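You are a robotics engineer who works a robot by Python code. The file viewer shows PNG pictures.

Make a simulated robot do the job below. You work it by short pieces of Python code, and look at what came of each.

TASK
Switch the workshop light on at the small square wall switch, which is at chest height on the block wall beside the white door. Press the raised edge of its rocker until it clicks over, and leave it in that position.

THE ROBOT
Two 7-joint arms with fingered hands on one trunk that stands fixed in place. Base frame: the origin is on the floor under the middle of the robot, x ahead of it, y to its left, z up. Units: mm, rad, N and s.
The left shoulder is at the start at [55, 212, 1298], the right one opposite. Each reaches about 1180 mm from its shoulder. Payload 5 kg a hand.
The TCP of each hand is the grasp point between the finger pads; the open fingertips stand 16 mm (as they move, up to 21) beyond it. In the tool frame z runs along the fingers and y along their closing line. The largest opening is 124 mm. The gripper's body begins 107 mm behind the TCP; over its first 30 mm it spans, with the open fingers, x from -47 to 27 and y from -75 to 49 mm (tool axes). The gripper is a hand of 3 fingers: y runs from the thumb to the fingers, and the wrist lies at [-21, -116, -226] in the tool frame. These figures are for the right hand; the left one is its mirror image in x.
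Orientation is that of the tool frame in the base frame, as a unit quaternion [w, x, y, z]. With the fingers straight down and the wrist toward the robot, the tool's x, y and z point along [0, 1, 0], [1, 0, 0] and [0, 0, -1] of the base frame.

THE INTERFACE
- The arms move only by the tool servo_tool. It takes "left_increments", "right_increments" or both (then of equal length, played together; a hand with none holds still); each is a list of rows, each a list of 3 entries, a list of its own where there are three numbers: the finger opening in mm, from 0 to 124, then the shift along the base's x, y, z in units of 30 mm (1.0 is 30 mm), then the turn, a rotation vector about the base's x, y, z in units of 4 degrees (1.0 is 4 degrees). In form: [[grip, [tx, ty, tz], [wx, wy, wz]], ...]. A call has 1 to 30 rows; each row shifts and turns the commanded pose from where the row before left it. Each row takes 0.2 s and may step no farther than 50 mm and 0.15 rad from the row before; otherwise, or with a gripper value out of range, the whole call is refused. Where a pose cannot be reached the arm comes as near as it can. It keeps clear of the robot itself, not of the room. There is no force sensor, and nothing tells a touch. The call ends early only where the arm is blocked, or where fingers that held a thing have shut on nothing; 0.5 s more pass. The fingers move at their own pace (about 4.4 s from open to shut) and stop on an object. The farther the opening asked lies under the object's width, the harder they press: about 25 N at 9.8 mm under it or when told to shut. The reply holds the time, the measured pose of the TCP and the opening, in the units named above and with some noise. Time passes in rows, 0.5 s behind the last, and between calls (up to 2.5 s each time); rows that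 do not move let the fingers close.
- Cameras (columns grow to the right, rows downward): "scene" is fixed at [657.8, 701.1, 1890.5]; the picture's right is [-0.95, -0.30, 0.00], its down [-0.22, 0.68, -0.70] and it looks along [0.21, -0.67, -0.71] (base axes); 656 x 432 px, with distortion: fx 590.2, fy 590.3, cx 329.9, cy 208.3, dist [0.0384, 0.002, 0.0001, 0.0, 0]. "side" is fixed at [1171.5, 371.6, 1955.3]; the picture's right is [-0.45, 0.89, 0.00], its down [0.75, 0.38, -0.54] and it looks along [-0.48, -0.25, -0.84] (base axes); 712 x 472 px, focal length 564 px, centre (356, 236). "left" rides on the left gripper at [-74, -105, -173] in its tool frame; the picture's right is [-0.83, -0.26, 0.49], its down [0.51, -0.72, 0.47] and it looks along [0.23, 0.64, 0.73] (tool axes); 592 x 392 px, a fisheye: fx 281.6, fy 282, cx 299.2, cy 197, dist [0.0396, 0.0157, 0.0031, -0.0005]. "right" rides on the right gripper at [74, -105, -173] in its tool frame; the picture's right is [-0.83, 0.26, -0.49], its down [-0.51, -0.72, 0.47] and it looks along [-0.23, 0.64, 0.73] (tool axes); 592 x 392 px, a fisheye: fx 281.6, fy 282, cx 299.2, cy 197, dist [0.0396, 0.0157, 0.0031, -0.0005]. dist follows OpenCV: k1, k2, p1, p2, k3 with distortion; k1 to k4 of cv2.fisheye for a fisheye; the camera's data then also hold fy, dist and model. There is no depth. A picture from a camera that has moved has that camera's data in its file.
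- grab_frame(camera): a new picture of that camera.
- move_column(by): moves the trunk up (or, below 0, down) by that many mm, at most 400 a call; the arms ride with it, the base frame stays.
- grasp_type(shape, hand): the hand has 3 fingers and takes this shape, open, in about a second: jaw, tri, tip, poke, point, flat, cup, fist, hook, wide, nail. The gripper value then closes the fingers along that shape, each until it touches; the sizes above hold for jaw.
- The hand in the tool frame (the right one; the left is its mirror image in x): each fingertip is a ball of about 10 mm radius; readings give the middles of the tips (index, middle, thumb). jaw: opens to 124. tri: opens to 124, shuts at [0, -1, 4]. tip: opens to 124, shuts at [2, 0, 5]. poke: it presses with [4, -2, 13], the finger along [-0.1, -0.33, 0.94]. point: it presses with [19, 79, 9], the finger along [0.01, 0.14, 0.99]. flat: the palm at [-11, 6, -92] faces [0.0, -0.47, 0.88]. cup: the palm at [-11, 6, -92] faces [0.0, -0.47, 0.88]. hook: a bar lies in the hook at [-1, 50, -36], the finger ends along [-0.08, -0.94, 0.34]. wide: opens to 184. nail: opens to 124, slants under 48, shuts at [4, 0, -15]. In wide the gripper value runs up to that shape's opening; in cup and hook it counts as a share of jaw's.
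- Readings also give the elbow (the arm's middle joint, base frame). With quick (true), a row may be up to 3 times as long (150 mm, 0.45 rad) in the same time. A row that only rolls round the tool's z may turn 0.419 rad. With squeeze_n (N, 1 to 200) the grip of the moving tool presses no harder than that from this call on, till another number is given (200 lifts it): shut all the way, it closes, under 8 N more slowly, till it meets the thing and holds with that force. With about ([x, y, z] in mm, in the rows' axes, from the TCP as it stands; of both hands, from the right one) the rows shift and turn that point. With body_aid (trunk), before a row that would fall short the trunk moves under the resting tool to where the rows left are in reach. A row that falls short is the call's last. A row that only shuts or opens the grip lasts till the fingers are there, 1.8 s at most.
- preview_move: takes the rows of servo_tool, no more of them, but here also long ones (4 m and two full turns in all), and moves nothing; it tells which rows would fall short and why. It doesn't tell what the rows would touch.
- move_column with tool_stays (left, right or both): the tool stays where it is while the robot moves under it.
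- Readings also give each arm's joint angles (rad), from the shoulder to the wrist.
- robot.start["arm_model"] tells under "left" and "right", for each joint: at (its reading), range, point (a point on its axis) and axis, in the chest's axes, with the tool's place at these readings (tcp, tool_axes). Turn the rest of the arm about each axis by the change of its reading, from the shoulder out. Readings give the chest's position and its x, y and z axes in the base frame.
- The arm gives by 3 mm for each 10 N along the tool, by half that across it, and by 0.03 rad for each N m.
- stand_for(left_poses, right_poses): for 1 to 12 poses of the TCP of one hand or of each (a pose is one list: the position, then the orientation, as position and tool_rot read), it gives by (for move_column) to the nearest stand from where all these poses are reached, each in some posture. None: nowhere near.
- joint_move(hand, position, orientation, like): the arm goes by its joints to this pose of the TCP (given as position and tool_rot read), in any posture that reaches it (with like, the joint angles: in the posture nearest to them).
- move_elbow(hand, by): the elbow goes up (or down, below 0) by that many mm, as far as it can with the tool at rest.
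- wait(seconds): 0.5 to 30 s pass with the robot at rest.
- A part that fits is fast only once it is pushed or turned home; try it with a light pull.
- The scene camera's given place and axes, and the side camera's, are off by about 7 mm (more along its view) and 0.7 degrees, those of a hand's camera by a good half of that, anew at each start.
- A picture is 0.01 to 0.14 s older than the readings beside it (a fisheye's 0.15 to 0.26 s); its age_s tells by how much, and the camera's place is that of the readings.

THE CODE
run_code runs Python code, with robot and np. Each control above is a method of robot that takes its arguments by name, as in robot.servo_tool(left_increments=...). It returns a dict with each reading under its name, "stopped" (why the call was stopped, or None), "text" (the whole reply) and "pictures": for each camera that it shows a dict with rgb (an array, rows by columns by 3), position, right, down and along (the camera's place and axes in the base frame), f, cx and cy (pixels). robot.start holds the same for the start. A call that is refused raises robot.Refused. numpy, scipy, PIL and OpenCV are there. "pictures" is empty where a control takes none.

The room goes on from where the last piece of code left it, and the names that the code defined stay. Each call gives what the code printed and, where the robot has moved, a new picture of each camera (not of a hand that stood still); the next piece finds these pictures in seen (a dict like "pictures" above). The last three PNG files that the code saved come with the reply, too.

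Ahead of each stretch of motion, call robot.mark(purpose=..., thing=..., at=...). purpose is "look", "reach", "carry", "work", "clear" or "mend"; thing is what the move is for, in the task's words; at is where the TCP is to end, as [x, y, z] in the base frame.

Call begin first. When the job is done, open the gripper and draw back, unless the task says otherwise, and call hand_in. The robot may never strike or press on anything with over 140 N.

Request:
begin()

```text
The code runs in /workdir/runs/start0.
clock: 0.0
left_position: [605.1, 364.2, 1322.9]
left_tool_rot: [-0.001, 0.708, 0.707, 0.0]
left_opening: 123.5
left_shape: jaw
left_fingertips: [[-8.8, 71.1, 3.9], [15.5, 71.2, 5.3], [-0.7, -71.7, 2.0]]
left_joint angles: [0.291, 2.115, 0.356, 2.077, 1.742, -1.002, 0.747]
left_elbow: [109.3, 615.3, 1551.9]
right_position: [676.1, -183.9, 1373.3]
right_tool_rot: [0.001, 0.707, 0.707, -0.001]
right_opening: 123.6
right_shape: jaw
right_fingertips: [[9.1, 71.2, 3.8], [-16.5, 72.4, 5.2], [0.2, -71.9, 2.4]]
right_joint angles: [0.017, 2.494, 0.654, 1.918, 1.876, -0.941, 0.96]
right_elbow: [219.4, -484.5, 1657.2]
trunk travel left (down, up): [-487.0, 77.0]
chest position: [36.8, 0.2, 1305.3]
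chest axes: [[0.9308, -0.0002, -0.3654], [0.0002, 1.0, 0.0], [0.3654, -0.0001, 0.9308]]
at 0 s; pictures: scene, right, left, side
```

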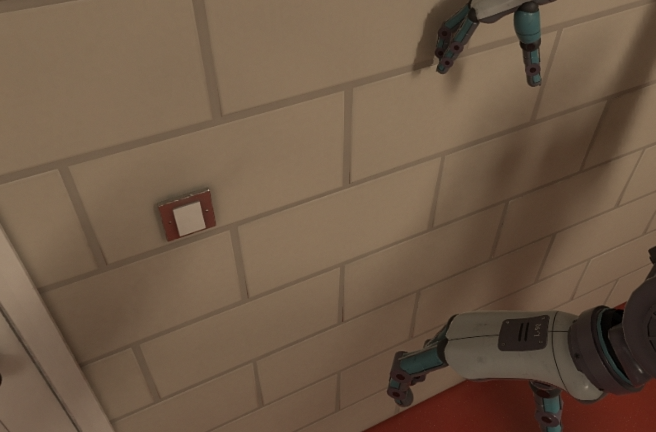

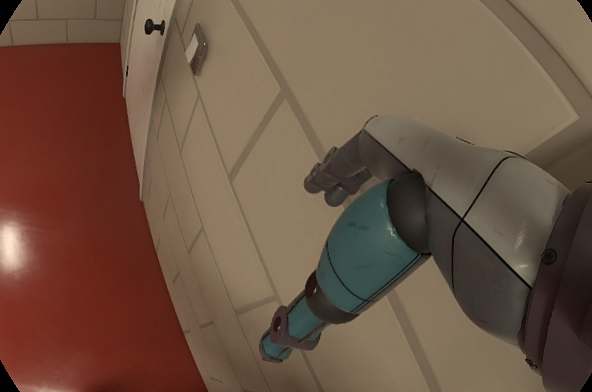

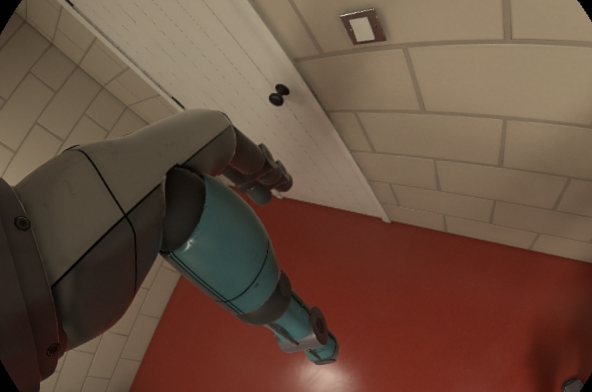

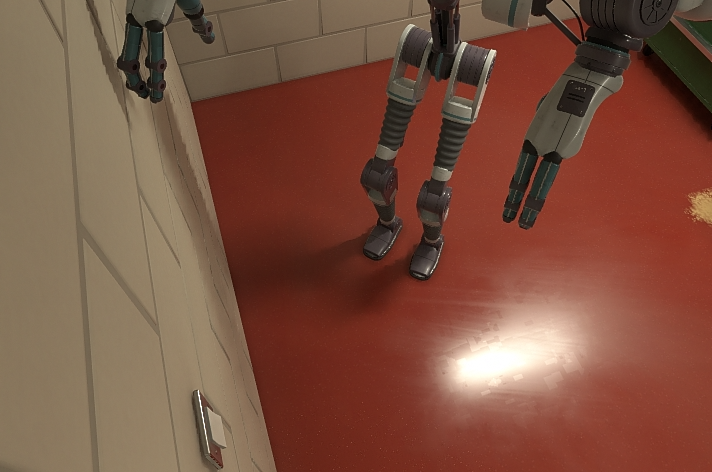

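```python
import cv2, json
from PIL import Image
S=robot.start
print({k:v for k,v in S.items() if k not in('pictures','text')})
P=S['pictures']
for k,p in P.items():
    print(k,{a:b for a,b in p.items() if a!='rgb'})
def crop(p,box,s,name):
    im=Image.fromarray(np.asarray(p['rgb']).astype(np.uint8)).crop(box)
    im=im.resize((im.width*s,im.height*s),Image.BICUBIC); im.save(name); return im
crop(P['scene'],(145,175,235,255),10,'a.png')
crop(P['side'],(170,380,260,472),10,'b.png')
a=crop(P['left'],(330,0,400,60),10,'c.png')
b=crop(P['right'],(170,15,230,85),10,'c.png')
im=Image.new('RGB',(1300,700));im.paste(a,(0,0));im.paste(b,(700,0));im.save('c.png')
```

```text
{'stopped': None, 'clock': 0.0, 'left_position': [605.1, 364.2, 1322.9], 'left_tool_rot': [-0.001, 0.708, 0.707, 0.0], 'left_opening': 123.5, 'left_shape': 'jaw', 'left_fingertips': [[-8.8, 71.1, 3.9], [15.5, 71.2, 5.3], [-0.7, -71.7, 2.0]], 'left_joint angles': [0.291, 2.115, 0.356, 2.077, 1.742, -1.002, 0.747], 'left_elbow': [109.3, 615.3, 1551.9], 'right_position': [676.1, -183.9, 1373.3], 'right_tool_rot': [0.001, 0.707, 0.707, -0.001], 'right_opening': 123.6, 'right_shape': 'jaw', 'right_fingertips': [[9.1, 71.2, 3.8], [-16.5, 72.4, 5.2], [0.2, -71.9, 2.4]], 'right_joint angles': [0.017, 2.494, 0.654, 1.918, 1.876, -0.941, 0.96], 'right_elbow': [219.4, -484.5, 1657.2], 'trunk travel left (down, up)': [-487.0, 77.0], 'chest position': [36.8, 0.2, 1305.3], 'chest axes': [[0.9308, -0.0002, -0.3654], [0.0002, 1.0, 0.0], [0.3654, -0.0001, 0.9308]], 'arm_model': {'left': {'at': [0.29112, 2.11482, 0.35587, 2.07624, 1.74131, -1.00182, 0.747], 'range': [[-1.15192, 2.96706], [-0.40143, 2.56563], [-2.56563, 2.56563], [0.03491, 2.51327], [-2.86234, 2.86234], [-2.00713, 2.00713], [-3.00197, 3.00197]], 'point': [[20.0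, 127.9, 0.0], [20.0, 211.7, 0.0], [-1.3, 334.5, 71.2], [-21.9, 614.6, 257.1], [98.1, 557.5, 317.0], [333.2, 385.7, 390.6], [380.1, 385.7, 361.8]], 'axis': [[0.0, -1.0, 0.0], [0.9579, 0.0, 0.287], [0.1485, -0.8556, -0.4958], [0.5639, 0.4852, -0.6683], [-0.7827, 0.5721, -0.2452], [-0.3553, -0.734, -0.5788], [-0.8522, 0.0, 0.5231]], 'slides': [False, False, False, False, False, False, False], 'tcp': [523.4, 364.3, 223.1], 'tool_axes': [[-0.0002, 1.0, -0.0004], [0.9307, 0.0004, 0.3658], [0.3658, -0.0003, -0.9307]]}, 'right': {'at': [0.01676, 2.49373, 0.65432, 1.91742, 1.87588, -0.94056, 0.95941], 'range': [[-1.15192, 2.96706], [-0.40143, 2.56563], [-2.56563, 2.56563], [0.03491, 2.51327], [-2.86234, 2.86234], [-2.00713, 2.00713], [-3.00197, 3.00197]], 'point': [[20.0, -128.0, 0.0], [20.0, -211.7, 0.0], [18.1, -298.3, 114.4], [41.9, -483.0, 395.1], [156.3, -404.0, 438.9], [379.9, -205.4, 465.1], [426.8, -205.4, 436.3]], 'axis': [[0.0, -1.0, 0.0], [-0.9999, 0.0, -0.0167], [-0.0134, -0.6035, 0.7972], [-0.6166, 0.6326, 0.4686], [0.7449, 0.6615, 0.087], [0.4283, -0.5741, 0.6978], [0.8523, 0.0, -0.5231]], 'slides': [False, False, False, False, False, False, False], 'tcp': [570.2, -184.0, 297.5], 'tool_axes': [[0.0001, 1.0, 0.0001], [0.9307, -0.0001, 0.3658], [0.3658, 0.0001, -0.9307]]}}}
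scene {'position': array([ 657.8,  701.1, 1890.5]), 'right': array([-0.953 , -0.3028,  0.    ]), 'down': array([-0.2157,  0.6789, -0.7019]), 'along': array([ 0.2125, -0.6689, -0.7123]), 'f': 590.2, 'cx': 329.9, 'cy': 208.3, 'fy': 590.3, 'dist': array([0.0384, 0.002 , 0.0001, 0.    , 0.    ]), 'model': 'radial', 'age_s': 0.126}
right {'position': array([ 572.3, -110.9, 1546.6]), 'right': array([ 0.2626, -0.8295,  0.4929]), 'down': array([-0.7219, -0.5078, -0.47  ]), 'along': array([ 0.6402, -0.2324, -0.7322]), 'f': 281.6, 'cx': 299.2, 'cy': 197.0, 'fy': 282.0, 'dist': array([ 0.0396,  0.0157,  0.0031, -0.0005]), 'model': 'fisheye', 'age_s': 0.216}
left {'position': array([ 501.6,  291.7, 1496.3]), 'right': array([-0.2614, -0.8303, -0.4921]), 'down': array([-0.7204,  0.5072, -0.473 ]), 'along': array([ 0.6424,  0.2308, -0.7308]), 'f': 281.6, 'cx': 299.2, 'cy': 197.0, 'fy': 282.0, 'dist': array([ 0.0396,  0.0157,  0.0031, -0.0005]), 'model': 'fisheye', 'age_s': 0.167}
side {'position': array([1171.5,  371.6, 1955.3]), 'right': array([-0.4515,  0.8923,  0.    ]), 'down': array([ 0.7493,  0.3792, -0.5429]), 'along': array([-0.4844, -0.2451, -0.8398]), 'f': 563.6, 'cx': 356.0, 'cy': 236.0, 'age_s': 0.122}
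at 0 s; pictures: a.png, b.png, c.png
```

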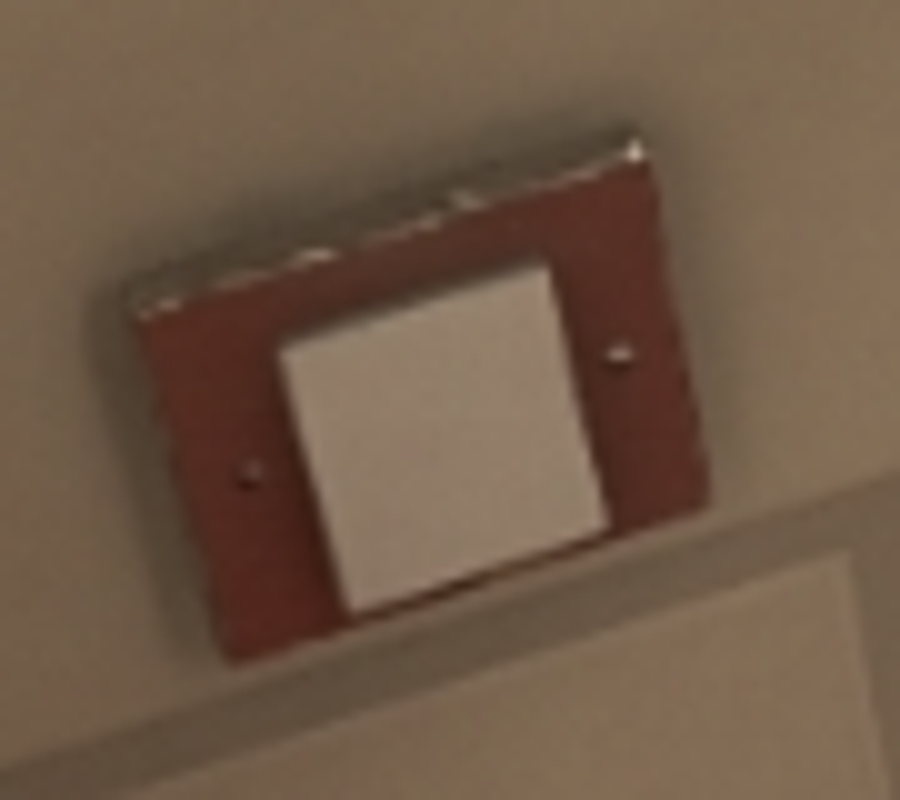

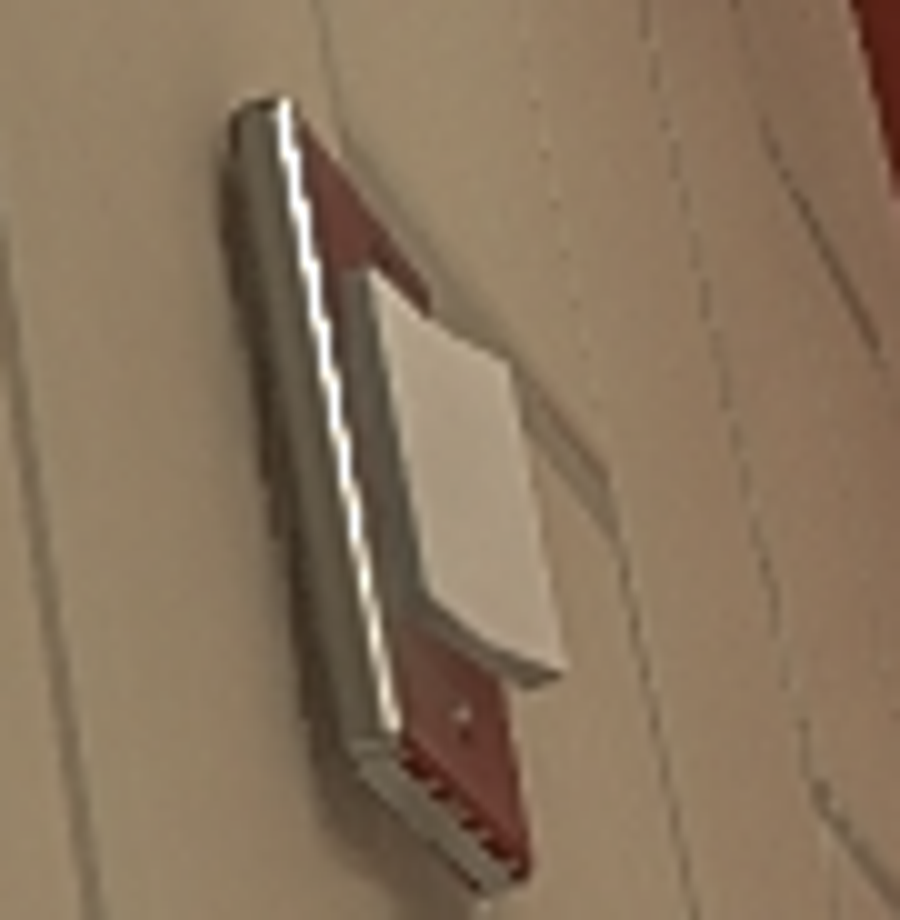

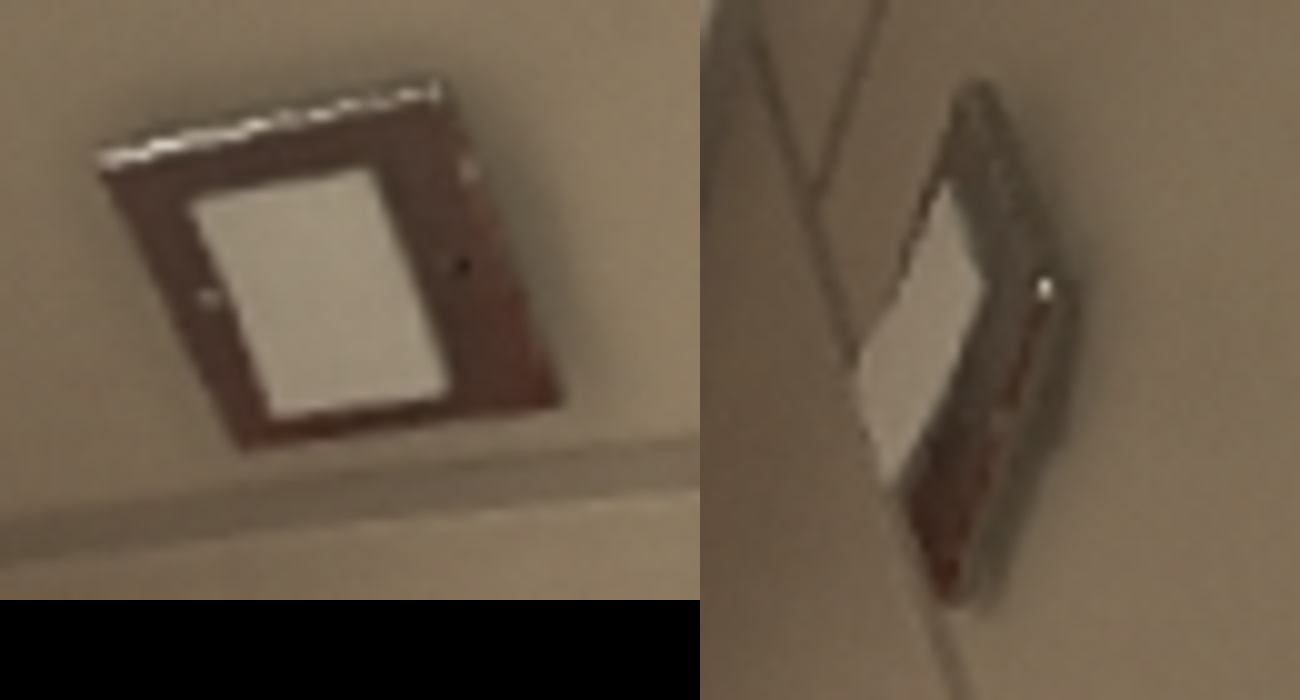

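```python
from scipy.spatial.transform import Rotation as Rot
from scipy.optimize import least_squares
np.set_printoptions(precision=3,suppress=True)
def KD(p):
    K=np.array([[p['f'],0,p['cx']],[0,p.get('fy',p['f']),p['cy']],[0,0,1.]])
    return K,np.array(p.get('dist',np.zeros(5)),float)
def Rc(p): return np.array([p['right'],p['down'],p['along']],float)
def ray(p,uv):
    K,D=KD(p); x=np.array([[uv]],float)
    n=(cv2.fisheye.undistortPoints(x,K,D) if p.get('model')=='fisheye' else cv2.undistortPoints(x,K,D))[0,0]
    d=Rc(p).T@np.array([n[0],n[1],1]); return np.array(p['position'],float),d/np.linalg.norm(d)
def proj(p,X,dp=np.zeros(3),dr=np.zeros(3)):
    K,D=KD(p); X=np.atleast_2d(X).astype(float)
    C=(X-p['position']-dp)@(Rot.from_rotvec(dr).as_matrix()@Rc(p).T)
    if p.get('model')=='fisheye':
        r=np.hypot(C[:,0],C[:,1]); th=np.arctan2(r,C[:,2]); td=th*(1+D[0]*th**2+D[1]*th**4+D[2]*th**6+D[3]*th**8)
        return np.c_[K[0,0]*td*C[:,0]/r+K[0,2],K[1,1]*td*C[:,1]/r+K[1,2]]
    return cv2.projectPoints(C.reshape(-1,1,3),np.zeros(3),np.zeros(3),K,D)[0].reshape(-1,2)
def tri(rs):
    A=sum(np.eye(3)-np.outer(d,d) for o,d in rs); b=sum((np.eye(3)-np.outer(d,d))@o for o,d in rs)
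    X=np.linalg.solve(A,b); return X,[round(float(np.linalg.norm(np.cross(X-o,d))),1) for o,d in rs]
off={'scene':(145,175),'side':(170,380),'left':(330,0),'right':(100,15)}
obs={'rTL':{'scene':(280,352),'side':(430,590),'left':(192,205),'right':(947,185)},
'rTR':{'scene':(548,265),'side':(370,268),'left':(370,170),'right':(983,285)},
'rBR':{'scene':(610,523),'side':(505,362),'left':(450,393),'right':(890,485)},
'rBL':{'scene':(351,615),'side':(566,672),'left':(273,418),'right':(858,375)},
'pTL':{'scene':(138,320),'side':(400,745),'left':(98,168),'right':(965,90)},
'pTR':{'scene':(650,155),'side':(292,110),'left':(447,97),'right':(1045,290)},
'pBR':{'scene':(712,503),'side':(432,305),'left':(563,405),'right':(945,605)},
'pBL':{'scene':(228,665),'side':(530,875),'left':(243,452)},
'sL':{'scene':(250,473),'side':(462,718),'left':(210,298)},
'sR':{'scene':(620,357),'left':(458,265)}}
px={k:{c:np.array(off[c])+np.array(u)/10-0.5 for c,u in v.items()} for k,v in obs.items()}
X={}
for k,v in px.items():
    X[k],e=tri([ray(P[c],u) for c,u in v.items()]); print(k,X[k],e)
for c in P:
    Image.fromarray(P[c]['rgb']).resize((P[c]['rgb'].shape[1]*2,P[c]['rgb'].shape[0]*2),Image.BICUBIC).save(c+'.png')
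Image.open('scene.png').save('scene.png')
```

```text
rTL [1101.088  134.988 1220.564] [12.1, 2.0, 10.9, 1.7]
rTR [1069.929  104.919 1221.522] [12.2, 1.7, 10.6, 0.2]
rBR [1065.395  109.621 1166.891] [12.8, 2.2, 10.2, 0.8]
rBL [1096.852  140.459 1166.262] [13.1, 2.8, 10.4, 1.4]
pTL [1118.438  146.042 1232.902] [11.8, 1.7, 10.6, 1.3]
pTR [1058.865   87.284 1233.464] [12.2, 1.1, 10.5, 1.5]
pBR [1060.768   87.498 1150.266] [12.5, 0.5, 11.8, 1.6]
pBL [1118.984  146.404 1151.691] [12.5, 2.5, 10.5]
sL [1109.433  139.931 1195.599] [12.7, 2.1, 10.9]
sR [1062.687   99.276 1195.467] [11.4, 11.4]
at 0 s; pictures: left.png, side.png, scene.png
```

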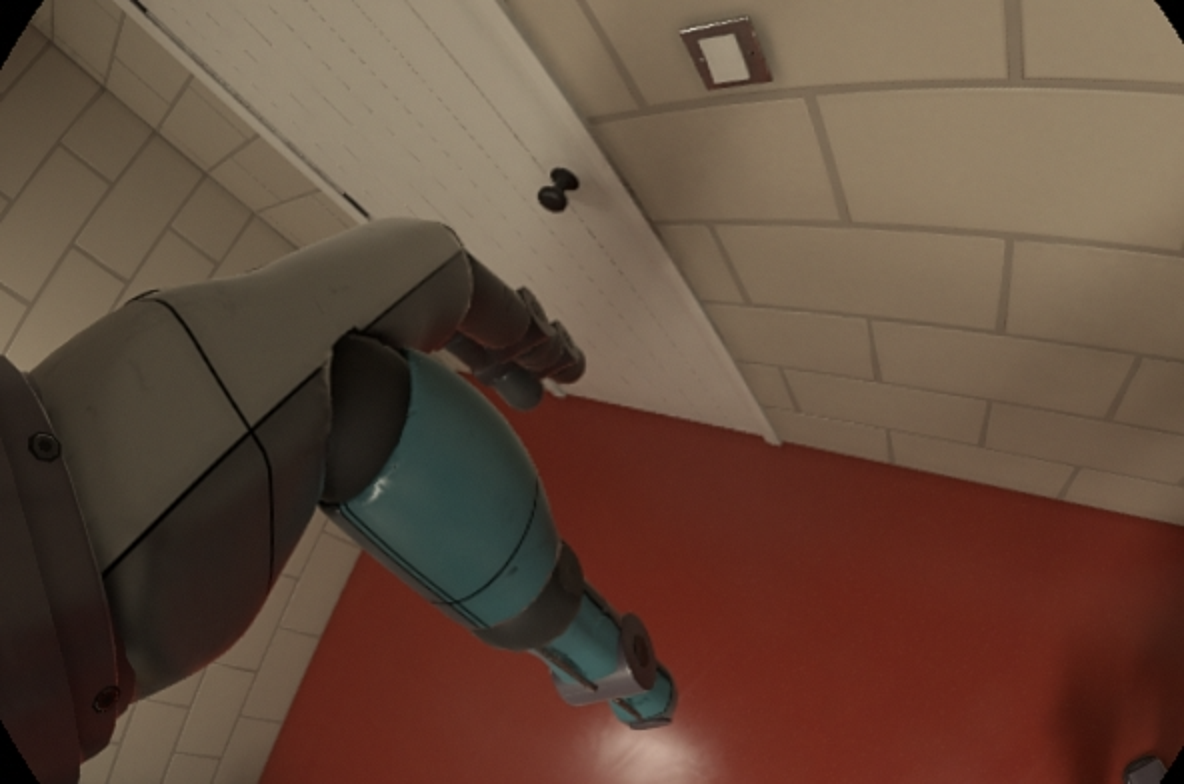

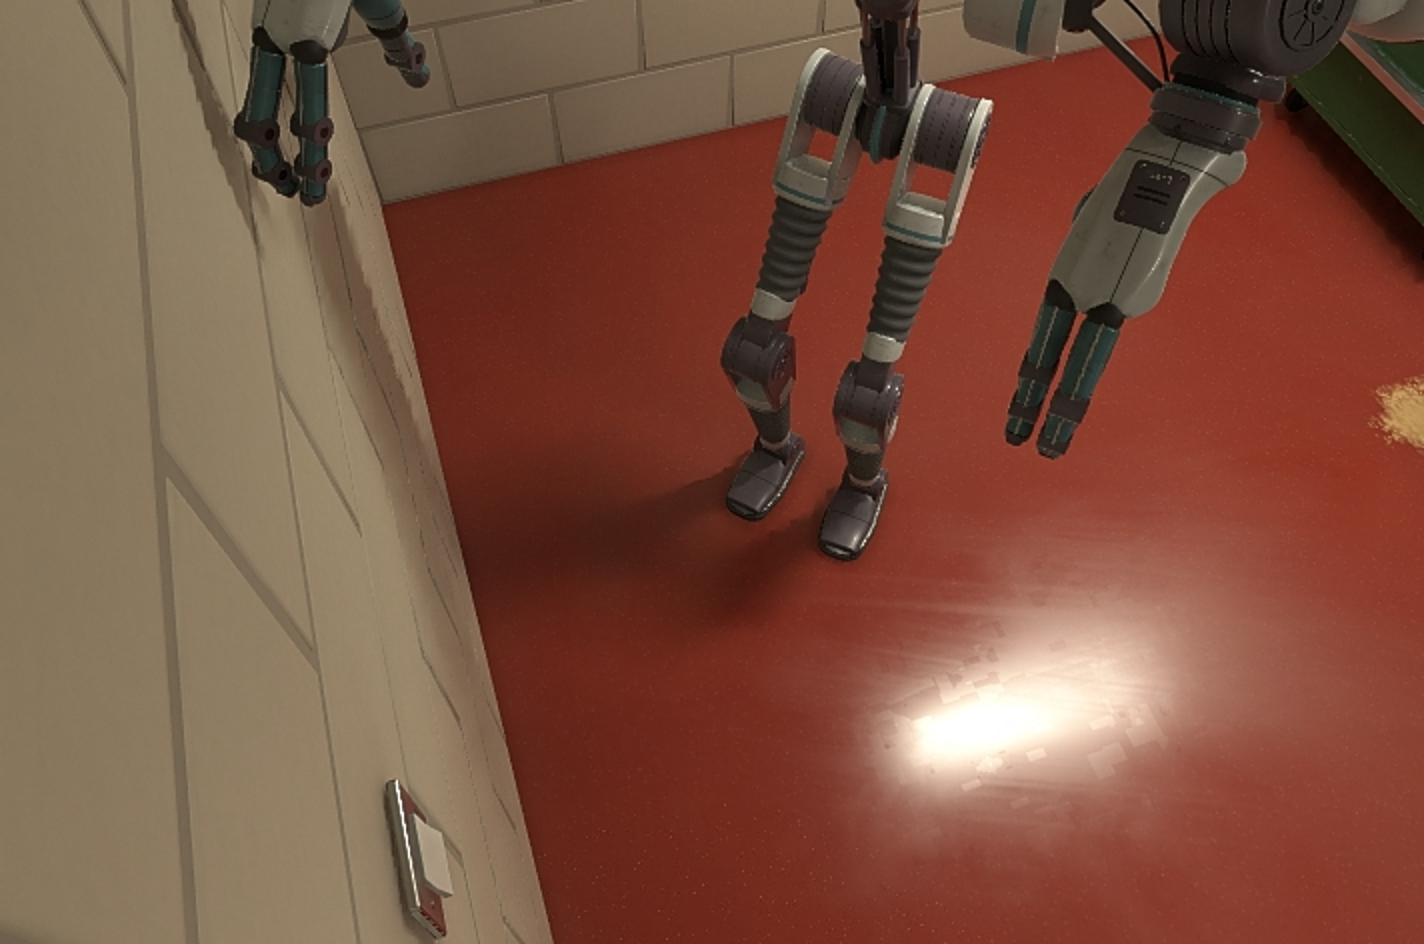

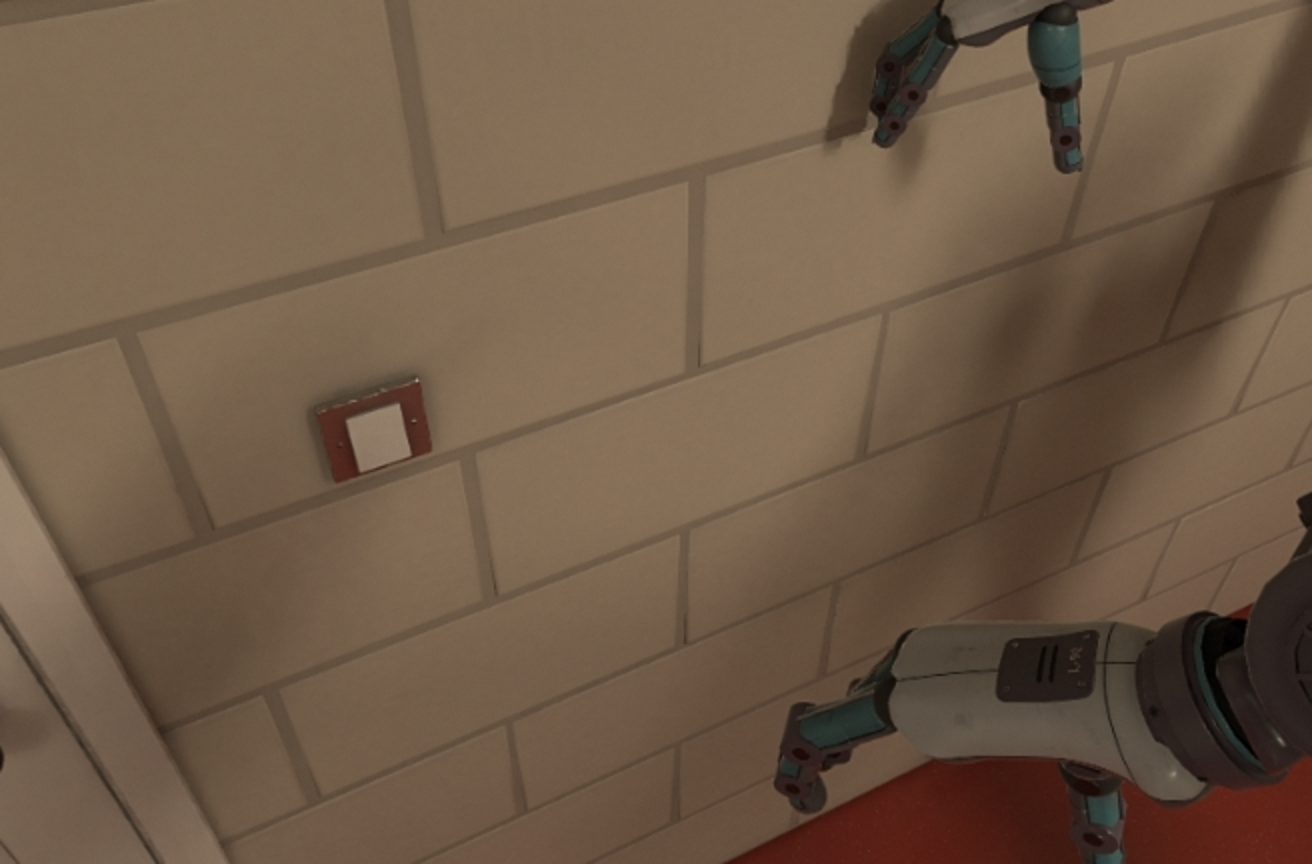

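```python
def q2R(q): return Rot.from_quat([q[1],q[2],q[3],q[0]])
def R2q(R):
    q=R.as_quat(); return [q[3],q[0],q[1],q[2]]
def tips(r,h):
    return np.array(r[h+'_position'])+q2R(r[h+'_tool_rot']).apply(np.array(r[h+'_fingertips']))
ims=[]
for c,h in (('scene','left'),('scene','right'),('side','left'),('side','right'),('left','left'),('right','right')):
    uv=proj(P[c],tips(S,h)); print(c,h,uv)
    cx,cy=uv[0].astype(int)
    box=(cx-35,cy-35,cx+35,cy+35)
    a=np.array(Image.fromarray(P[c]['rgb']).crop(box).resize((490,490),Image.BICUBIC))
    a=np.clip(a*1.7,0,255).astype(np.uint8)
    for u,t in zip(uv,tips(S,h)):
        rr=10/np.linalg.norm(t-P[c]['position'])*P[c]['f']*7
        cv2.circle(a,(int((u[0]-box[0]+.5)*7),int((u[1]-box[1]+.5)*7)),int(rr),(0,255,0),1)
    ims.append(a)
Image.fromarray(np.vstack([np.hstack(ims[0::2]),np.hstack(ims[1::2])])).save('a.png')

n=np.array([-1,1,0])/2**.5; up=np.array([0,0,1.]); lf=np.cross(up,-n)
def orient(pitch,roll,yaw=0):
    R0=Rot.from_matrix(np.c_[lf,up,-n])
    return Rot.from_rotvec(up*np.radians(yaw))*Rot.from_rotvec(lf*np.radians(pitch))*R0*Rot.from_rotvec([0,0,np.radians(roll)])
def rows(p0,R0,p1,R1,N,g,ease=True):
    t=np.linspace(0,1,N+1); s=t*t*(3-2*t) if ease else t
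    w=(R1*R0.inv()).as_rotvec(); d=np.array(p1)-np.array(p0)
    return [[g,(d*k/30).tolist(),(np.degrees(w)*k/4).tolist()] for k in np.diff(s)]
p0=np.array(S['left_position']);R0=q2R(S['left_tool_rot'])
tgt=np.array([1082,124,1176.]); pk=np.array([-4,-2,13.])
for pitch,roll,yaw in ((0,0,0),(10,0,0),(0,-30,10),(0,-60,10)):
    R1=orient(pitch,roll,yaw)
    p2=tgt-R1.apply(pk)-n*15; p1=p2+n*140
    rw=rows(p0,R0,p1,R1,20,124)+rows(p1,R1,p2,R1,5,124,False)
    r=robot.preview_move(left_increments=rw)
    print(pitch,roll,yaw,np.degrees((R1*R0.inv()).magnitude()),'finger',R1.apply([.1,-.33,.94]),r['text'])
```

```text
scene left [[410.267 358.106]
 [405.202 378.316]
 [547.282 402.774]]
scene right [[439.112  57.601]
 [441.068  50.377]
 [529.247  68.04 ]]
side left [[507.399 212.966]
 [524.109 220.148]
 [543.681 144.62 ]]
side right [[155.316  95.669]
 [141.22   91.37 ]
 [206.385  36.997]]
left left [[286.979 186.464]
 [266.501 200.505]
 [327.638 347.544]]
right right [[311.987 185.33 ]
 [333.744 199.263]
 [271.534 346.959]]
0 0 0 98.49099079087829 finger [ 0.735 -0.594 -0.33 ] left hand would fall short: row 13, 14, 15, 16, 17, 18, 20 (row 13: joint 1, 7 at its end (1 is at the shoulder); short by 17.0 mm and 0.07 rad; another posture of the arm reaches the last pose; with body_aid the robot looks for a place from which the rows are in reach)
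left fingertips at the last pose, as now bent (base frame): [[1083.0, 117.0, 1248.0], [1101.0, 134.0, 1248.0], [1088.0, 124.0, 1105.0]]
10 0 0 89.9612427871542 finger [ 0.685 -0.543 -0.488] left hand would fall short: row 13, 14, 15, 16, 17, 18, 20 (row 13: joint 1, 7 at its end (1 is at the shoulder); short by 9.0 mm and 0.035 rad; another posture of the arm reaches the last pose; with body_aid the robot looks for a place from which the rows are in reach)
left fingertips at the last pose, as now bent (base frame): [[1092.0, 107.0, 1248.0], [1110.0, 124.0, 1248.0], [1080.0, 132.0, 1107.0]]
0 -30 10 90.21722634980425 finger [ 0.725 -0.603 -0.336] left hand would fall short: row 15, 16, 17, 18, 19, 25 (row 15: joint 1, 7 at its end (1 is at the shoulder); short by 14.0 mm and 0.052 rad; another posture of the arm reaches the last pose; with body_aid the robot looks for a place from which the rows are in reach)
left fingertips at the last pose, as now bent (base frame): [[1104.0, 145.0, 1240.0], [1117.0, 162.0, 1228.0], [1066.0, 94.0, 1112.0]]
0 -60 10 92.81404028352571 finger [ 0.635 -0.732 -0.252] left hand would fall short: row 15, 16, 17, 18, 19 (row 15: joint 1, 7 at its end (1 is at the shoulder); short by 10.0 mm and 0.052 rad; another posture of the arm reaches the last pose; with body_aid the robot looks for a place from which the rows are in reach)
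left fingertips at the last pose, as now bent (base frame): [[1120.0, 169.0, 1215.0], [1128.0, 178.0, 1194.0], [1050.0, 72.0, 1136.0]]
at 0 s; pictures: scene, side, a.png
```

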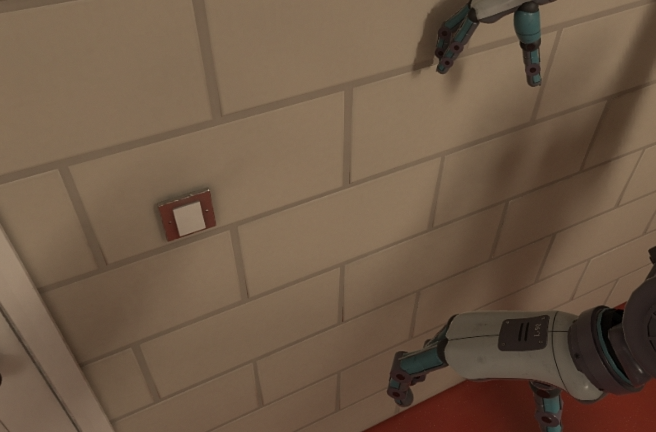

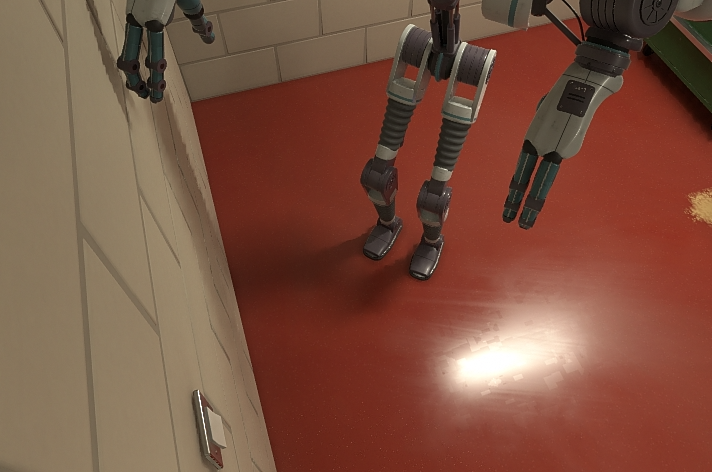

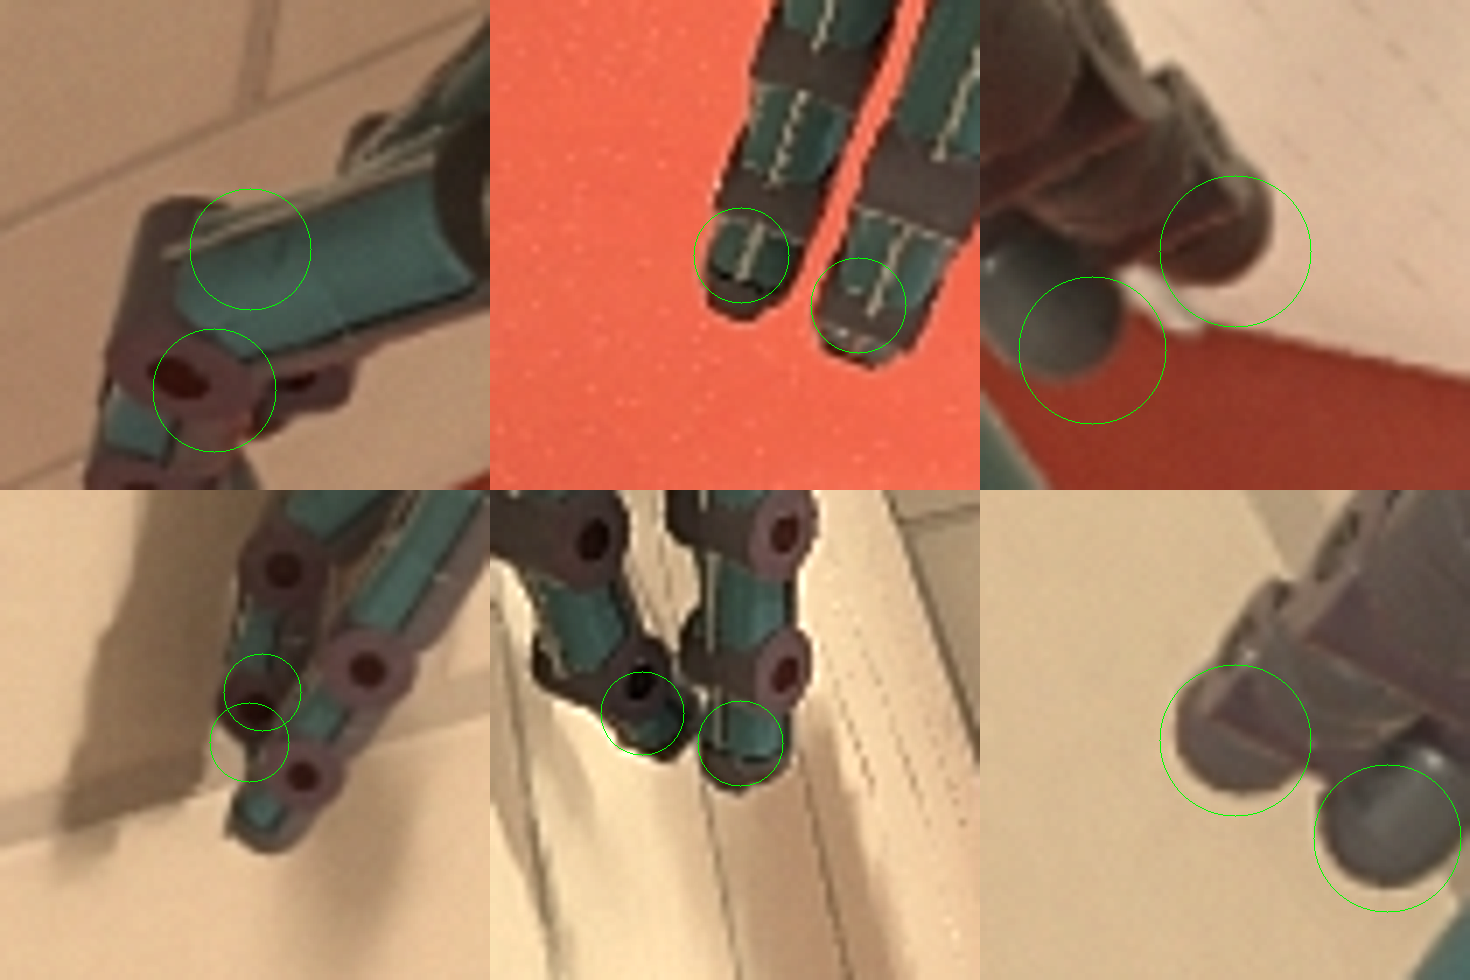

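```python
M=S['arm_model']['left']
def fk(q,r=S):
    T=np.eye(4); pts=[]
    for a,p,d in zip(M['axis'],M['point'],np.array(q)-M['at']):
        pts.append((T@np.r_[p,1])[:3])
        R=Rot.from_rotvec(np.array(a)*d).as_matrix(); E=np.eye(4);E[:3,:3]=R;E[:3,3]=p-R@np.array(p); T=T@E
    C=np.array(r['chest axes']).T; c=np.array(r['chest position'])
    return c+C@(T@np.r_[M['tcp'],1])[:3],Rot.from_matrix(C@T[:3,:3]@np.array(M['tool_axes']).T),c+np.array(pts)@C.T
print(fk(M['at'])[0],R2q(fk(M['at'])[1]),fk(M['at'])[2])
rg=np.array(M['range'])
def ik(p,R,q0):
    f=lambda q:(lambda F:np.r_[F[0]-p,200*(F[1]*R.inv()).as_rotvec(),2*(q-q0)])(fk(q))
    s=least_squares(f,np.clip(q0,rg[:,0]+1e-3,rg[:,1]-1e-3),bounds=(rg[:,0],rg[:,1])); return s.x,np.linalg.norm(s.fun[:6])
shapes={'poke':(np.array([-4,-2,13.]),np.array([.1,-.33,.94])),'point':(np.array([-19,79,9.]),np.array([-.01,.14,.99]))}
for sh,pitch,roll,yaw in (('poke',0,0,0),('poke',10,0,0),('poke',15,-30,10),('poke',15,-60,20),('poke',15,-90,20),('poke',0,-90,20),('point',20,0,0),('point',30,0,0),('point',20,-30,0),('point',20,-60,0)):
    pk,fd=shapes[sh]
    R1=orient(pitch,roll,yaw); p2=tgt-R1.apply(pk)-n*15; p1=p2+n*140
    q=np.array(M['at']); w=(R1*R0.inv()).as_rotvec()
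    for s in np.linspace(0,1,11)[1:]:
        q,e=ik(p0+(p1-p0)*s,Rot.from_rotvec(w*s)*R0,q)
    q1=q
    for s in np.linspace(0,1,4)[1:]:
        q,e=ik(p1+(p2-p1)*s,R1,q)
    rw=rows(p0,R0,p1,R1,20,124)+rows(p1,R1,p2,R1,5,124,False)
    r=robot.preview_move(left_increments=rw)
    print(sh,pitch,roll,yaw,'turn',round(np.degrees(np.linalg.norm(w))),'finger off normal',round(np.degrees(np.arccos(R1.apply(fd)@-n))),'\n ',q1,q,round(e,1),fk(q)[2][3],'\n ',r['text'].split('\n')[0])
```

```text
[ 605.574  364.373 1321.711] [np.float64(0.0002469663269099884), np.float64(0.70705202500599), np.float64(0.7071614887472452), np.float64(4.213481126521889e-05)] [[  55.442  128.096 1297.992]
 [  55.458  211.896 1297.992]
 [  61.673  334.693 1372.048]
 [ 110.483  614.779 1552.611]
 [ 244.055  557.649 1564.518]
 [ 489.745  385.794 1547.119]
 [ 522.876  385.788 1503.175]]
poke 0 0 0 turn 98 finger off normal 20 
  [-1.152  2.39   1.01   1.369 -1.347 -1.089  3.002] [-1.152  2.566  1.076  1.199 -1.251 -0.876  3.002] 89.1 [ 474.257  445.924 1299.633] 
  left hand would fall short: row 13, 14, 15, 16, 17, 18, 20 (row 13: joint 1, 7 at its end (1 is at the shoulder); short by 17.0 mm and 0.07 rad; another posture of the arm reaches the last pose; with body_aid the robot looks for a place from which the rows are in reach)
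poke 10 0 0 turn 90 finger off normal 30 
  [-1.152  2.328  1.111  1.418 -1.384 -0.84   3.002] [-1.152  2.566  1.122  1.182 -1.269 -0.732  3.002] 75.3 [ 474.601  445.292 1301.123] 
  left hand would fall short: row 13, 14, 15, 16, 17, 18, 20 (row 13: joint 1, 7 at its end (1 is at the shoulder); short by 9.0 mm and 0.035 rad; another posture of the arm reaches the last pose; with body_aid the robot looks for a place from which the rows are in reach)
poke 15 -30 10 turn 75 finger off normal 35 
  [-1.152  2.306  1.182  1.521 -0.857 -0.743  3.002] [-1.152  2.566  1.181  1.242 -0.752 -0.663  3.002] 30.9 [ 474.983  444.57  1303.065] 
  left hand would fall short: row 17, 18, 19, 24 (row 17: joint 1, 7 at its end (1 is at the shoulder); short by 7.0 mm and 0.017 rad; another posture of the arm reaches the last pose; with body_aid the robot looks for a place from which the rows are in reach)
poke 15 -60 20 turn 82 finger off normal 29 
  [-1.152  2.362  1.219  1.615 -0.294 -1.011  3.002] [-1.152  2.566  1.24   1.35  -0.216 -0.835  2.984] 34.9 [ 475.303  443.939 1305.071] 
  left hand would fall short: row 24, 25 (row 24: joint 1, 2, 7 at its end (1 is at the shoulder); short by 19.0 mm and 0.017 rad; another posture of the arm reaches the last pose; with body_aid the robot looks for a place from which the rows are in reach)
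poke 15 -90 20 turn 96 finger off normal 20 
  [-1.152  2.373  1.365  1.638  0.215 -1.063  3.002] [-1.152  2.566  1.354  1.371  0.253 -0.872  3.002] 41.1 [ 475.729  443.012 1309.014] 
  left hand would fall short: row 19, 24, 25 (row 19: joint 1, 7 at its end (1 is at the shoulder); short by 10.0 mm and 0.052 rad; another posture of the arm reaches the last pose; with body_aid the robot looks for a place from which the rows are in reach)
poke 0 -90 20 turn 107 finger off normal 5 
  [-1.152  2.355  1.372  1.638  0.181 -1.009  3.002] [-1.152  2.566  1.364  1.358  0.239 -0.842  3.002] 72.1 [ 475.755  442.947 1309.375] 
  left hand would fall short: row 15, 16, 17, 18, 19 (row 15: joint 1, 7 at its end (1 is at the shoulder); short by 8.0 mm and 0.035 rad; another posture of the arm reaches the last pose; with body_aid the robot looks for a place from which the rows are in reach)
point 20 0 0 turn 82 finger off normal 12 
  [-1.152  2.436  0.878  1.065  1.328  0.998  0.559] [-1.152  2.566  0.986  1.026  1.427  0.712  0.447] 49.4 [ 473.482  447.308 1296.849] 
  left hand would fall short: row 13, 14, 15, 16, 17, 18, 19 (row 13: joint 1 at its end (1 is at the shoulder); short by 28.0 mm and 0.087 rad; another posture of the arm reaches the last pose; with body_aid the robot looks for a place from which the rows are in reach)
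point 30 0 0 turn 74 finger off normal 22 
  [-1.152  2.335  1.062  1.153  1.014  0.726  0.716] [-1.152  2.566  1.042  0.976  1.171  0.609  0.661] 26.9 [ 473.984  446.416 1298.578] 
  left hand would fall short: row 24, 25 (row 24: joint 1, 2 at its end (1 is at the shoulder); short by 17.0 mm and 0.0 rad; another posture of the arm reaches the last pose; with body_aid the robot looks for a place from which the rows are in reach)
point 20 -30 0 turn 71 finger off normal 13 
  [-1.152  2.263  1.113  1.582 -0.912 -0.64   3.002] [-1.152  2.554  1.092  1.294 -0.772 -0.614  3.002] 47.7 [ 471.729  450.387 1300.032] 
  left hand would fall short: row 16, 17, 18, 20 (row 16: joint 1, 7 at its end (1 is at the shoulder); short by 23.0 mm and 0.087 rad; another posture of the arm reaches the last pose; with body_aid the robot looks for a place from which the rows are in reach)
point 20 -60 0 turn 72 finger off normal 17 
  [-1.152  2.253  1.196  1.697 -0.409 -0.652  3.002] [-1.152  2.55   1.186  1.388 -0.295 -0.621  3.002] 18.6 [ 471.247  451.182 1303.059] 
  left hand would fall short: row 18, 19, 25 (row 18: joint 1, 7 at its end (1 is at the shoulder); short by 8.0 mm and 0.035 rad; another posture of the arm reaches the last pose; with body_aid the robot looks for a place from which the rows are in reach)
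at 0 s; pictures: scene, side
```

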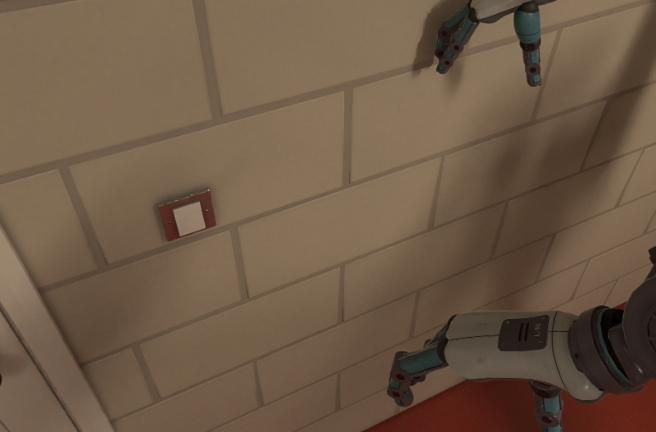

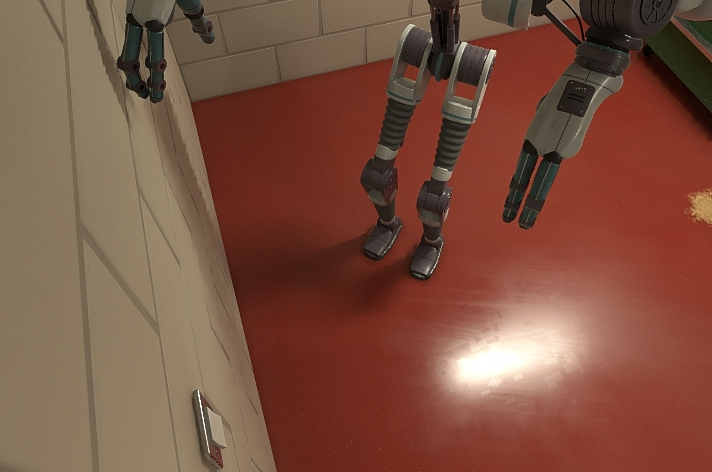

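```python
qs=np.array(M['at'])
wall=-972/2**.5-10   # n.x on the wall
def ik2(p,R,qi,qr):
    f=lambda q:(lambda F:np.r_[F[0]-p,200*(F[1]*R.inv()).as_rotvec(),2*(q-qr)])(fk(q))
    s=least_squares(f,qi,bounds=(rg[:,0]+.15,rg[:,1]-.15)); return s.x,np.linalg.norm(s.fun[:6])
for sh,pitch,roll,yaw in (('poke',0,0,0),('poke',5,0,0),('poke',5,-30,10),('poke',10,-60,20),('point',20,0,0),('point',25,0,10),('point',20,-30,10)):
    pk,fd=shapes[sh]
    R1=orient(pitch,roll,yaw); p2=tgt-R1.apply(pk)-n*15; p1=p2+n*140
    for qi in ([1.3,.8,-.8,1.3,1.5,-.7,.7],[1.3,.8,-.8,1.3,1.5,.7,.7],[1.3,.8,-.8,1.3,-.5,-.7,2.5]):
        q,e=ik2(p1,R1,np.array(qi),qs)
        q2,e2=ik(p2,R1,q)
        path=[fk(qs+(q-qs)*s) for s in np.linspace(0,1,21)]
        u=(p1-p0)/np.linalg.norm(p1-p0)
        print(sh,pitch,roll,yaw,q,round(e,1),'dq',np.abs(q-qs).max().round(2),np.linalg.norm(q-qs).round(2),'end',q2,round(e2,1),'dev',max(np.linalg.norm(np.cross(F[0]-p0,u)) for F in path).round(),'minwall',min(F[0]@n-wall for F in path).round(),'elbow',path[-1][2][3].round())
```

```text
poke 0 0 0 [ 1.348  0.612 -0.876  0.996  0.389  0.843  0.804] 0.2 dq 1.85 3.36 end [ 1.609  0.206 -0.965  0.277  0.305  1.09   0.871] 0.2 dev 361.0 minwall 158.0 elbow [ 405.  464. 1088.]
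poke 0 0 0 [ 1.348  0.612 -0.876  0.996  0.389  0.843  0.804] 0.2 dq 1.85 3.36 end [ 1.609  0.206 -0.965  0.277  0.305  1.09   0.871] 0.2 dev 361.0 minwall 158.0 elbow [ 405.  464. 1088.]
poke 0 0 0 [ 1.513  0.818 -1.33   1.431 -1.571 -0.673  2.852] 81.9 dq 3.31 4.68 end [ 1.69   0.532 -1.567  1.059 -1.571 -0.774  3.002] 76.3 dev 408.0 minwall 158.0 elbow [ 379.  537. 1158.]
poke 5 0 0 [ 1.374  0.658 -0.925  1.049  0.371  0.758  0.844] 0.1 dq 1.76 3.31 end [ 1.583  0.301 -1.008  0.481  0.298  0.926  0.887] 0.1 dev 350.0 minwall 158.0 elbow [ 400.  482. 1102.]
poke 5 0 0 [ 1.374  0.658 -0.925  1.049  0.371  0.758  0.844] 0.1 dq 1.76 3.31 end [ 1.583  0.301 -1.008  0.481  0.298  0.926  0.887] 0.1 dev 350.0 minwall 158.0 elbow [ 400.  482. 1102.]
poke 5 0 0 [ 1.501  0.832 -1.273  1.45  -1.571 -0.543  2.852] 77.0 dq 3.31 4.67 end [ 1.704  0.553 -1.555  1.086 -1.571 -0.676  3.002] 72.2 dev 391.0 minwall 157.0 elbow [ 374.  543. 1158.]
poke 5 -30 10 [ 1.085  0.542 -0.511  1.383  1.015  0.221  0.304] 0.1 dq 1.57 2.56 end [ 1.327  0.339 -0.691  1.001  0.924  0.342  0.386] 0.0 dev 243.0 minwall 158.0 elbow [ 353.  444. 1001.]
poke 5 -30 10 [ 1.085  0.542 -0.511  1.383  1.015  0.221  0.304] 0.1 dq 1.57 2.56 end [ 1.327  0.339 -0.691  1.001  0.924  0.342  0.386] 0.0 dev 243.0 minwall 158.0 elbow [ 353.  444. 1001.]
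poke 5 -30 10 [ 1.066  0.533 -0.481  1.445 -1.562 -0.168  2.852] 14.8 dq 3.3 4.5 end [ 1.372  0.414 -0.861  1.099 -1.573 -0.381  3.002] 18.5 dev 353.0 minwall 159.0 elbow [348. 441. 995.]
poke 10 -60 20 [ 0.98  -0.155  0.226  1.592  0.054 -0.44   0.74 ] 0.1 dq 2.27 3.01 end [ 1.192 -0.318  0.332  1.223 -0.132 -0.225  0.705] 0.0 dev 269.0 minwall 159.0 elbow [354. 146. 928.]
poke 10 -60 20 [ 1.171  0.605 -0.72   1.591  2.594  0.729 -0.79 ] 0.1 dq 1.73 3.25 end [ 1.335  0.335 -0.772  1.223  2.447  0.662 -0.727] 0.0 dev 150.0 minwall 159.0 elbow [ 365.  464. 1033.]
poke 10 -60 20 [ 0.98  -0.155  0.226  1.592  0.054 -0.44   0.74 ] 0.1 dq 2.27 3.01 end [ 1.192 -0.318  0.332  1.223 -0.132 -0.225  0.705] 0.0 dev 269.0 minwall 159.0 elbow [354. 146. 928.]
point 20 0 0 [ 1.421  0.752 -1.089  1.066  0.258  0.664  0.993] 0.2 dq 1.67 3.36 end [ 1.577  0.408 -1.157  0.588  0.201  0.775  1.023] 0.0 dev 349.0 minwall 180.0 elbow [ 385.  515. 1127.]
point 20 0 0 [ 1.421  0.752 -1.089  1.066  0.258  0.664  0.994] 0.2 dq 1.67 3.36 end [ 1.577  0.408 -1.157  0.588  0.201  0.775  1.023] 0.0 dev 349.0 minwall 180.0 elbow [ 385.  515. 1127.]
point 20 0 0 [ 1.421  0.752 -1.089  1.066  0.258  0.664  0.993] 0.2 dq 1.67 3.36 end [ 1.577  0.408 -1.157  0.588  0.201  0.775  1.023] 0.0 dev 349.0 minwall 180.0 elbow [ 385.  515. 1127.]
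point 25 0 10 [ 1.386  0.844 -1.084  1.31   0.493  0.34   0.736] 0.1 dq 1.44 2.97 end [ 1.533  0.554 -1.178  0.962  0.443  0.377  0.768] 0.0 dev 293.0 minwall 189.0 elbow [ 354.  548. 1131.]
point 25 0 10 [ 1.386  0.844 -1.084  1.31   0.493  0.34   0.736] 0.1 dq 1.44 2.97 end [ 1.533  0.554 -1.178  0.962  0.443  0.377  0.768] 0.0 dev 293.0 minwall 189.0 elbow [ 354.  548. 1131.]
point 25 0 10 [ 1.386  0.844 -1.084  1.31   0.493  0.34   0.736] 0.1 dq 1.44 2.97 end [ 1.533  0.554 -1.178  0.962  0.443  0.377  0.768] 0.0 dev 293.0 minwall 189.0 elbow [ 354.  548. 1131.]
point 20 -30 10 [ 0.915  0.431 -0.255  1.533  0.902 -0.181  0.16 ] 0.1 dq 1.68 2.37 end [ 1.14   0.267 -0.399  1.206  0.878 -0.071  0.112] 0.0 dev 221.0 minwall 175.0 elbow [311. 404. 940.]
point 20 -30 10 [ 1.146  0.756 -0.814  1.532  2.09   0.257 -0.611] 0.2 dq 1.36 2.79 end [ 1.286  0.463 -0.821  1.206  1.927  0.198 -0.575] 0.0 dev 161.0 minwall 175.0 elbow [ 328.  521. 1053.]
point 20 -30 10 [ 0.915  0.431 -0.255  1.533  0.902 -0.181  0.16 ] 0.1 dq 1.68 2.37 end [ 1.14   0.267 -0.399  1.206  0.878 -0.071  0.112] 0.0 dev 221.0 minwall 175.0 elbow [311. 404. 940.]
at 0 s; pictures: none, as the robot has not moved
```

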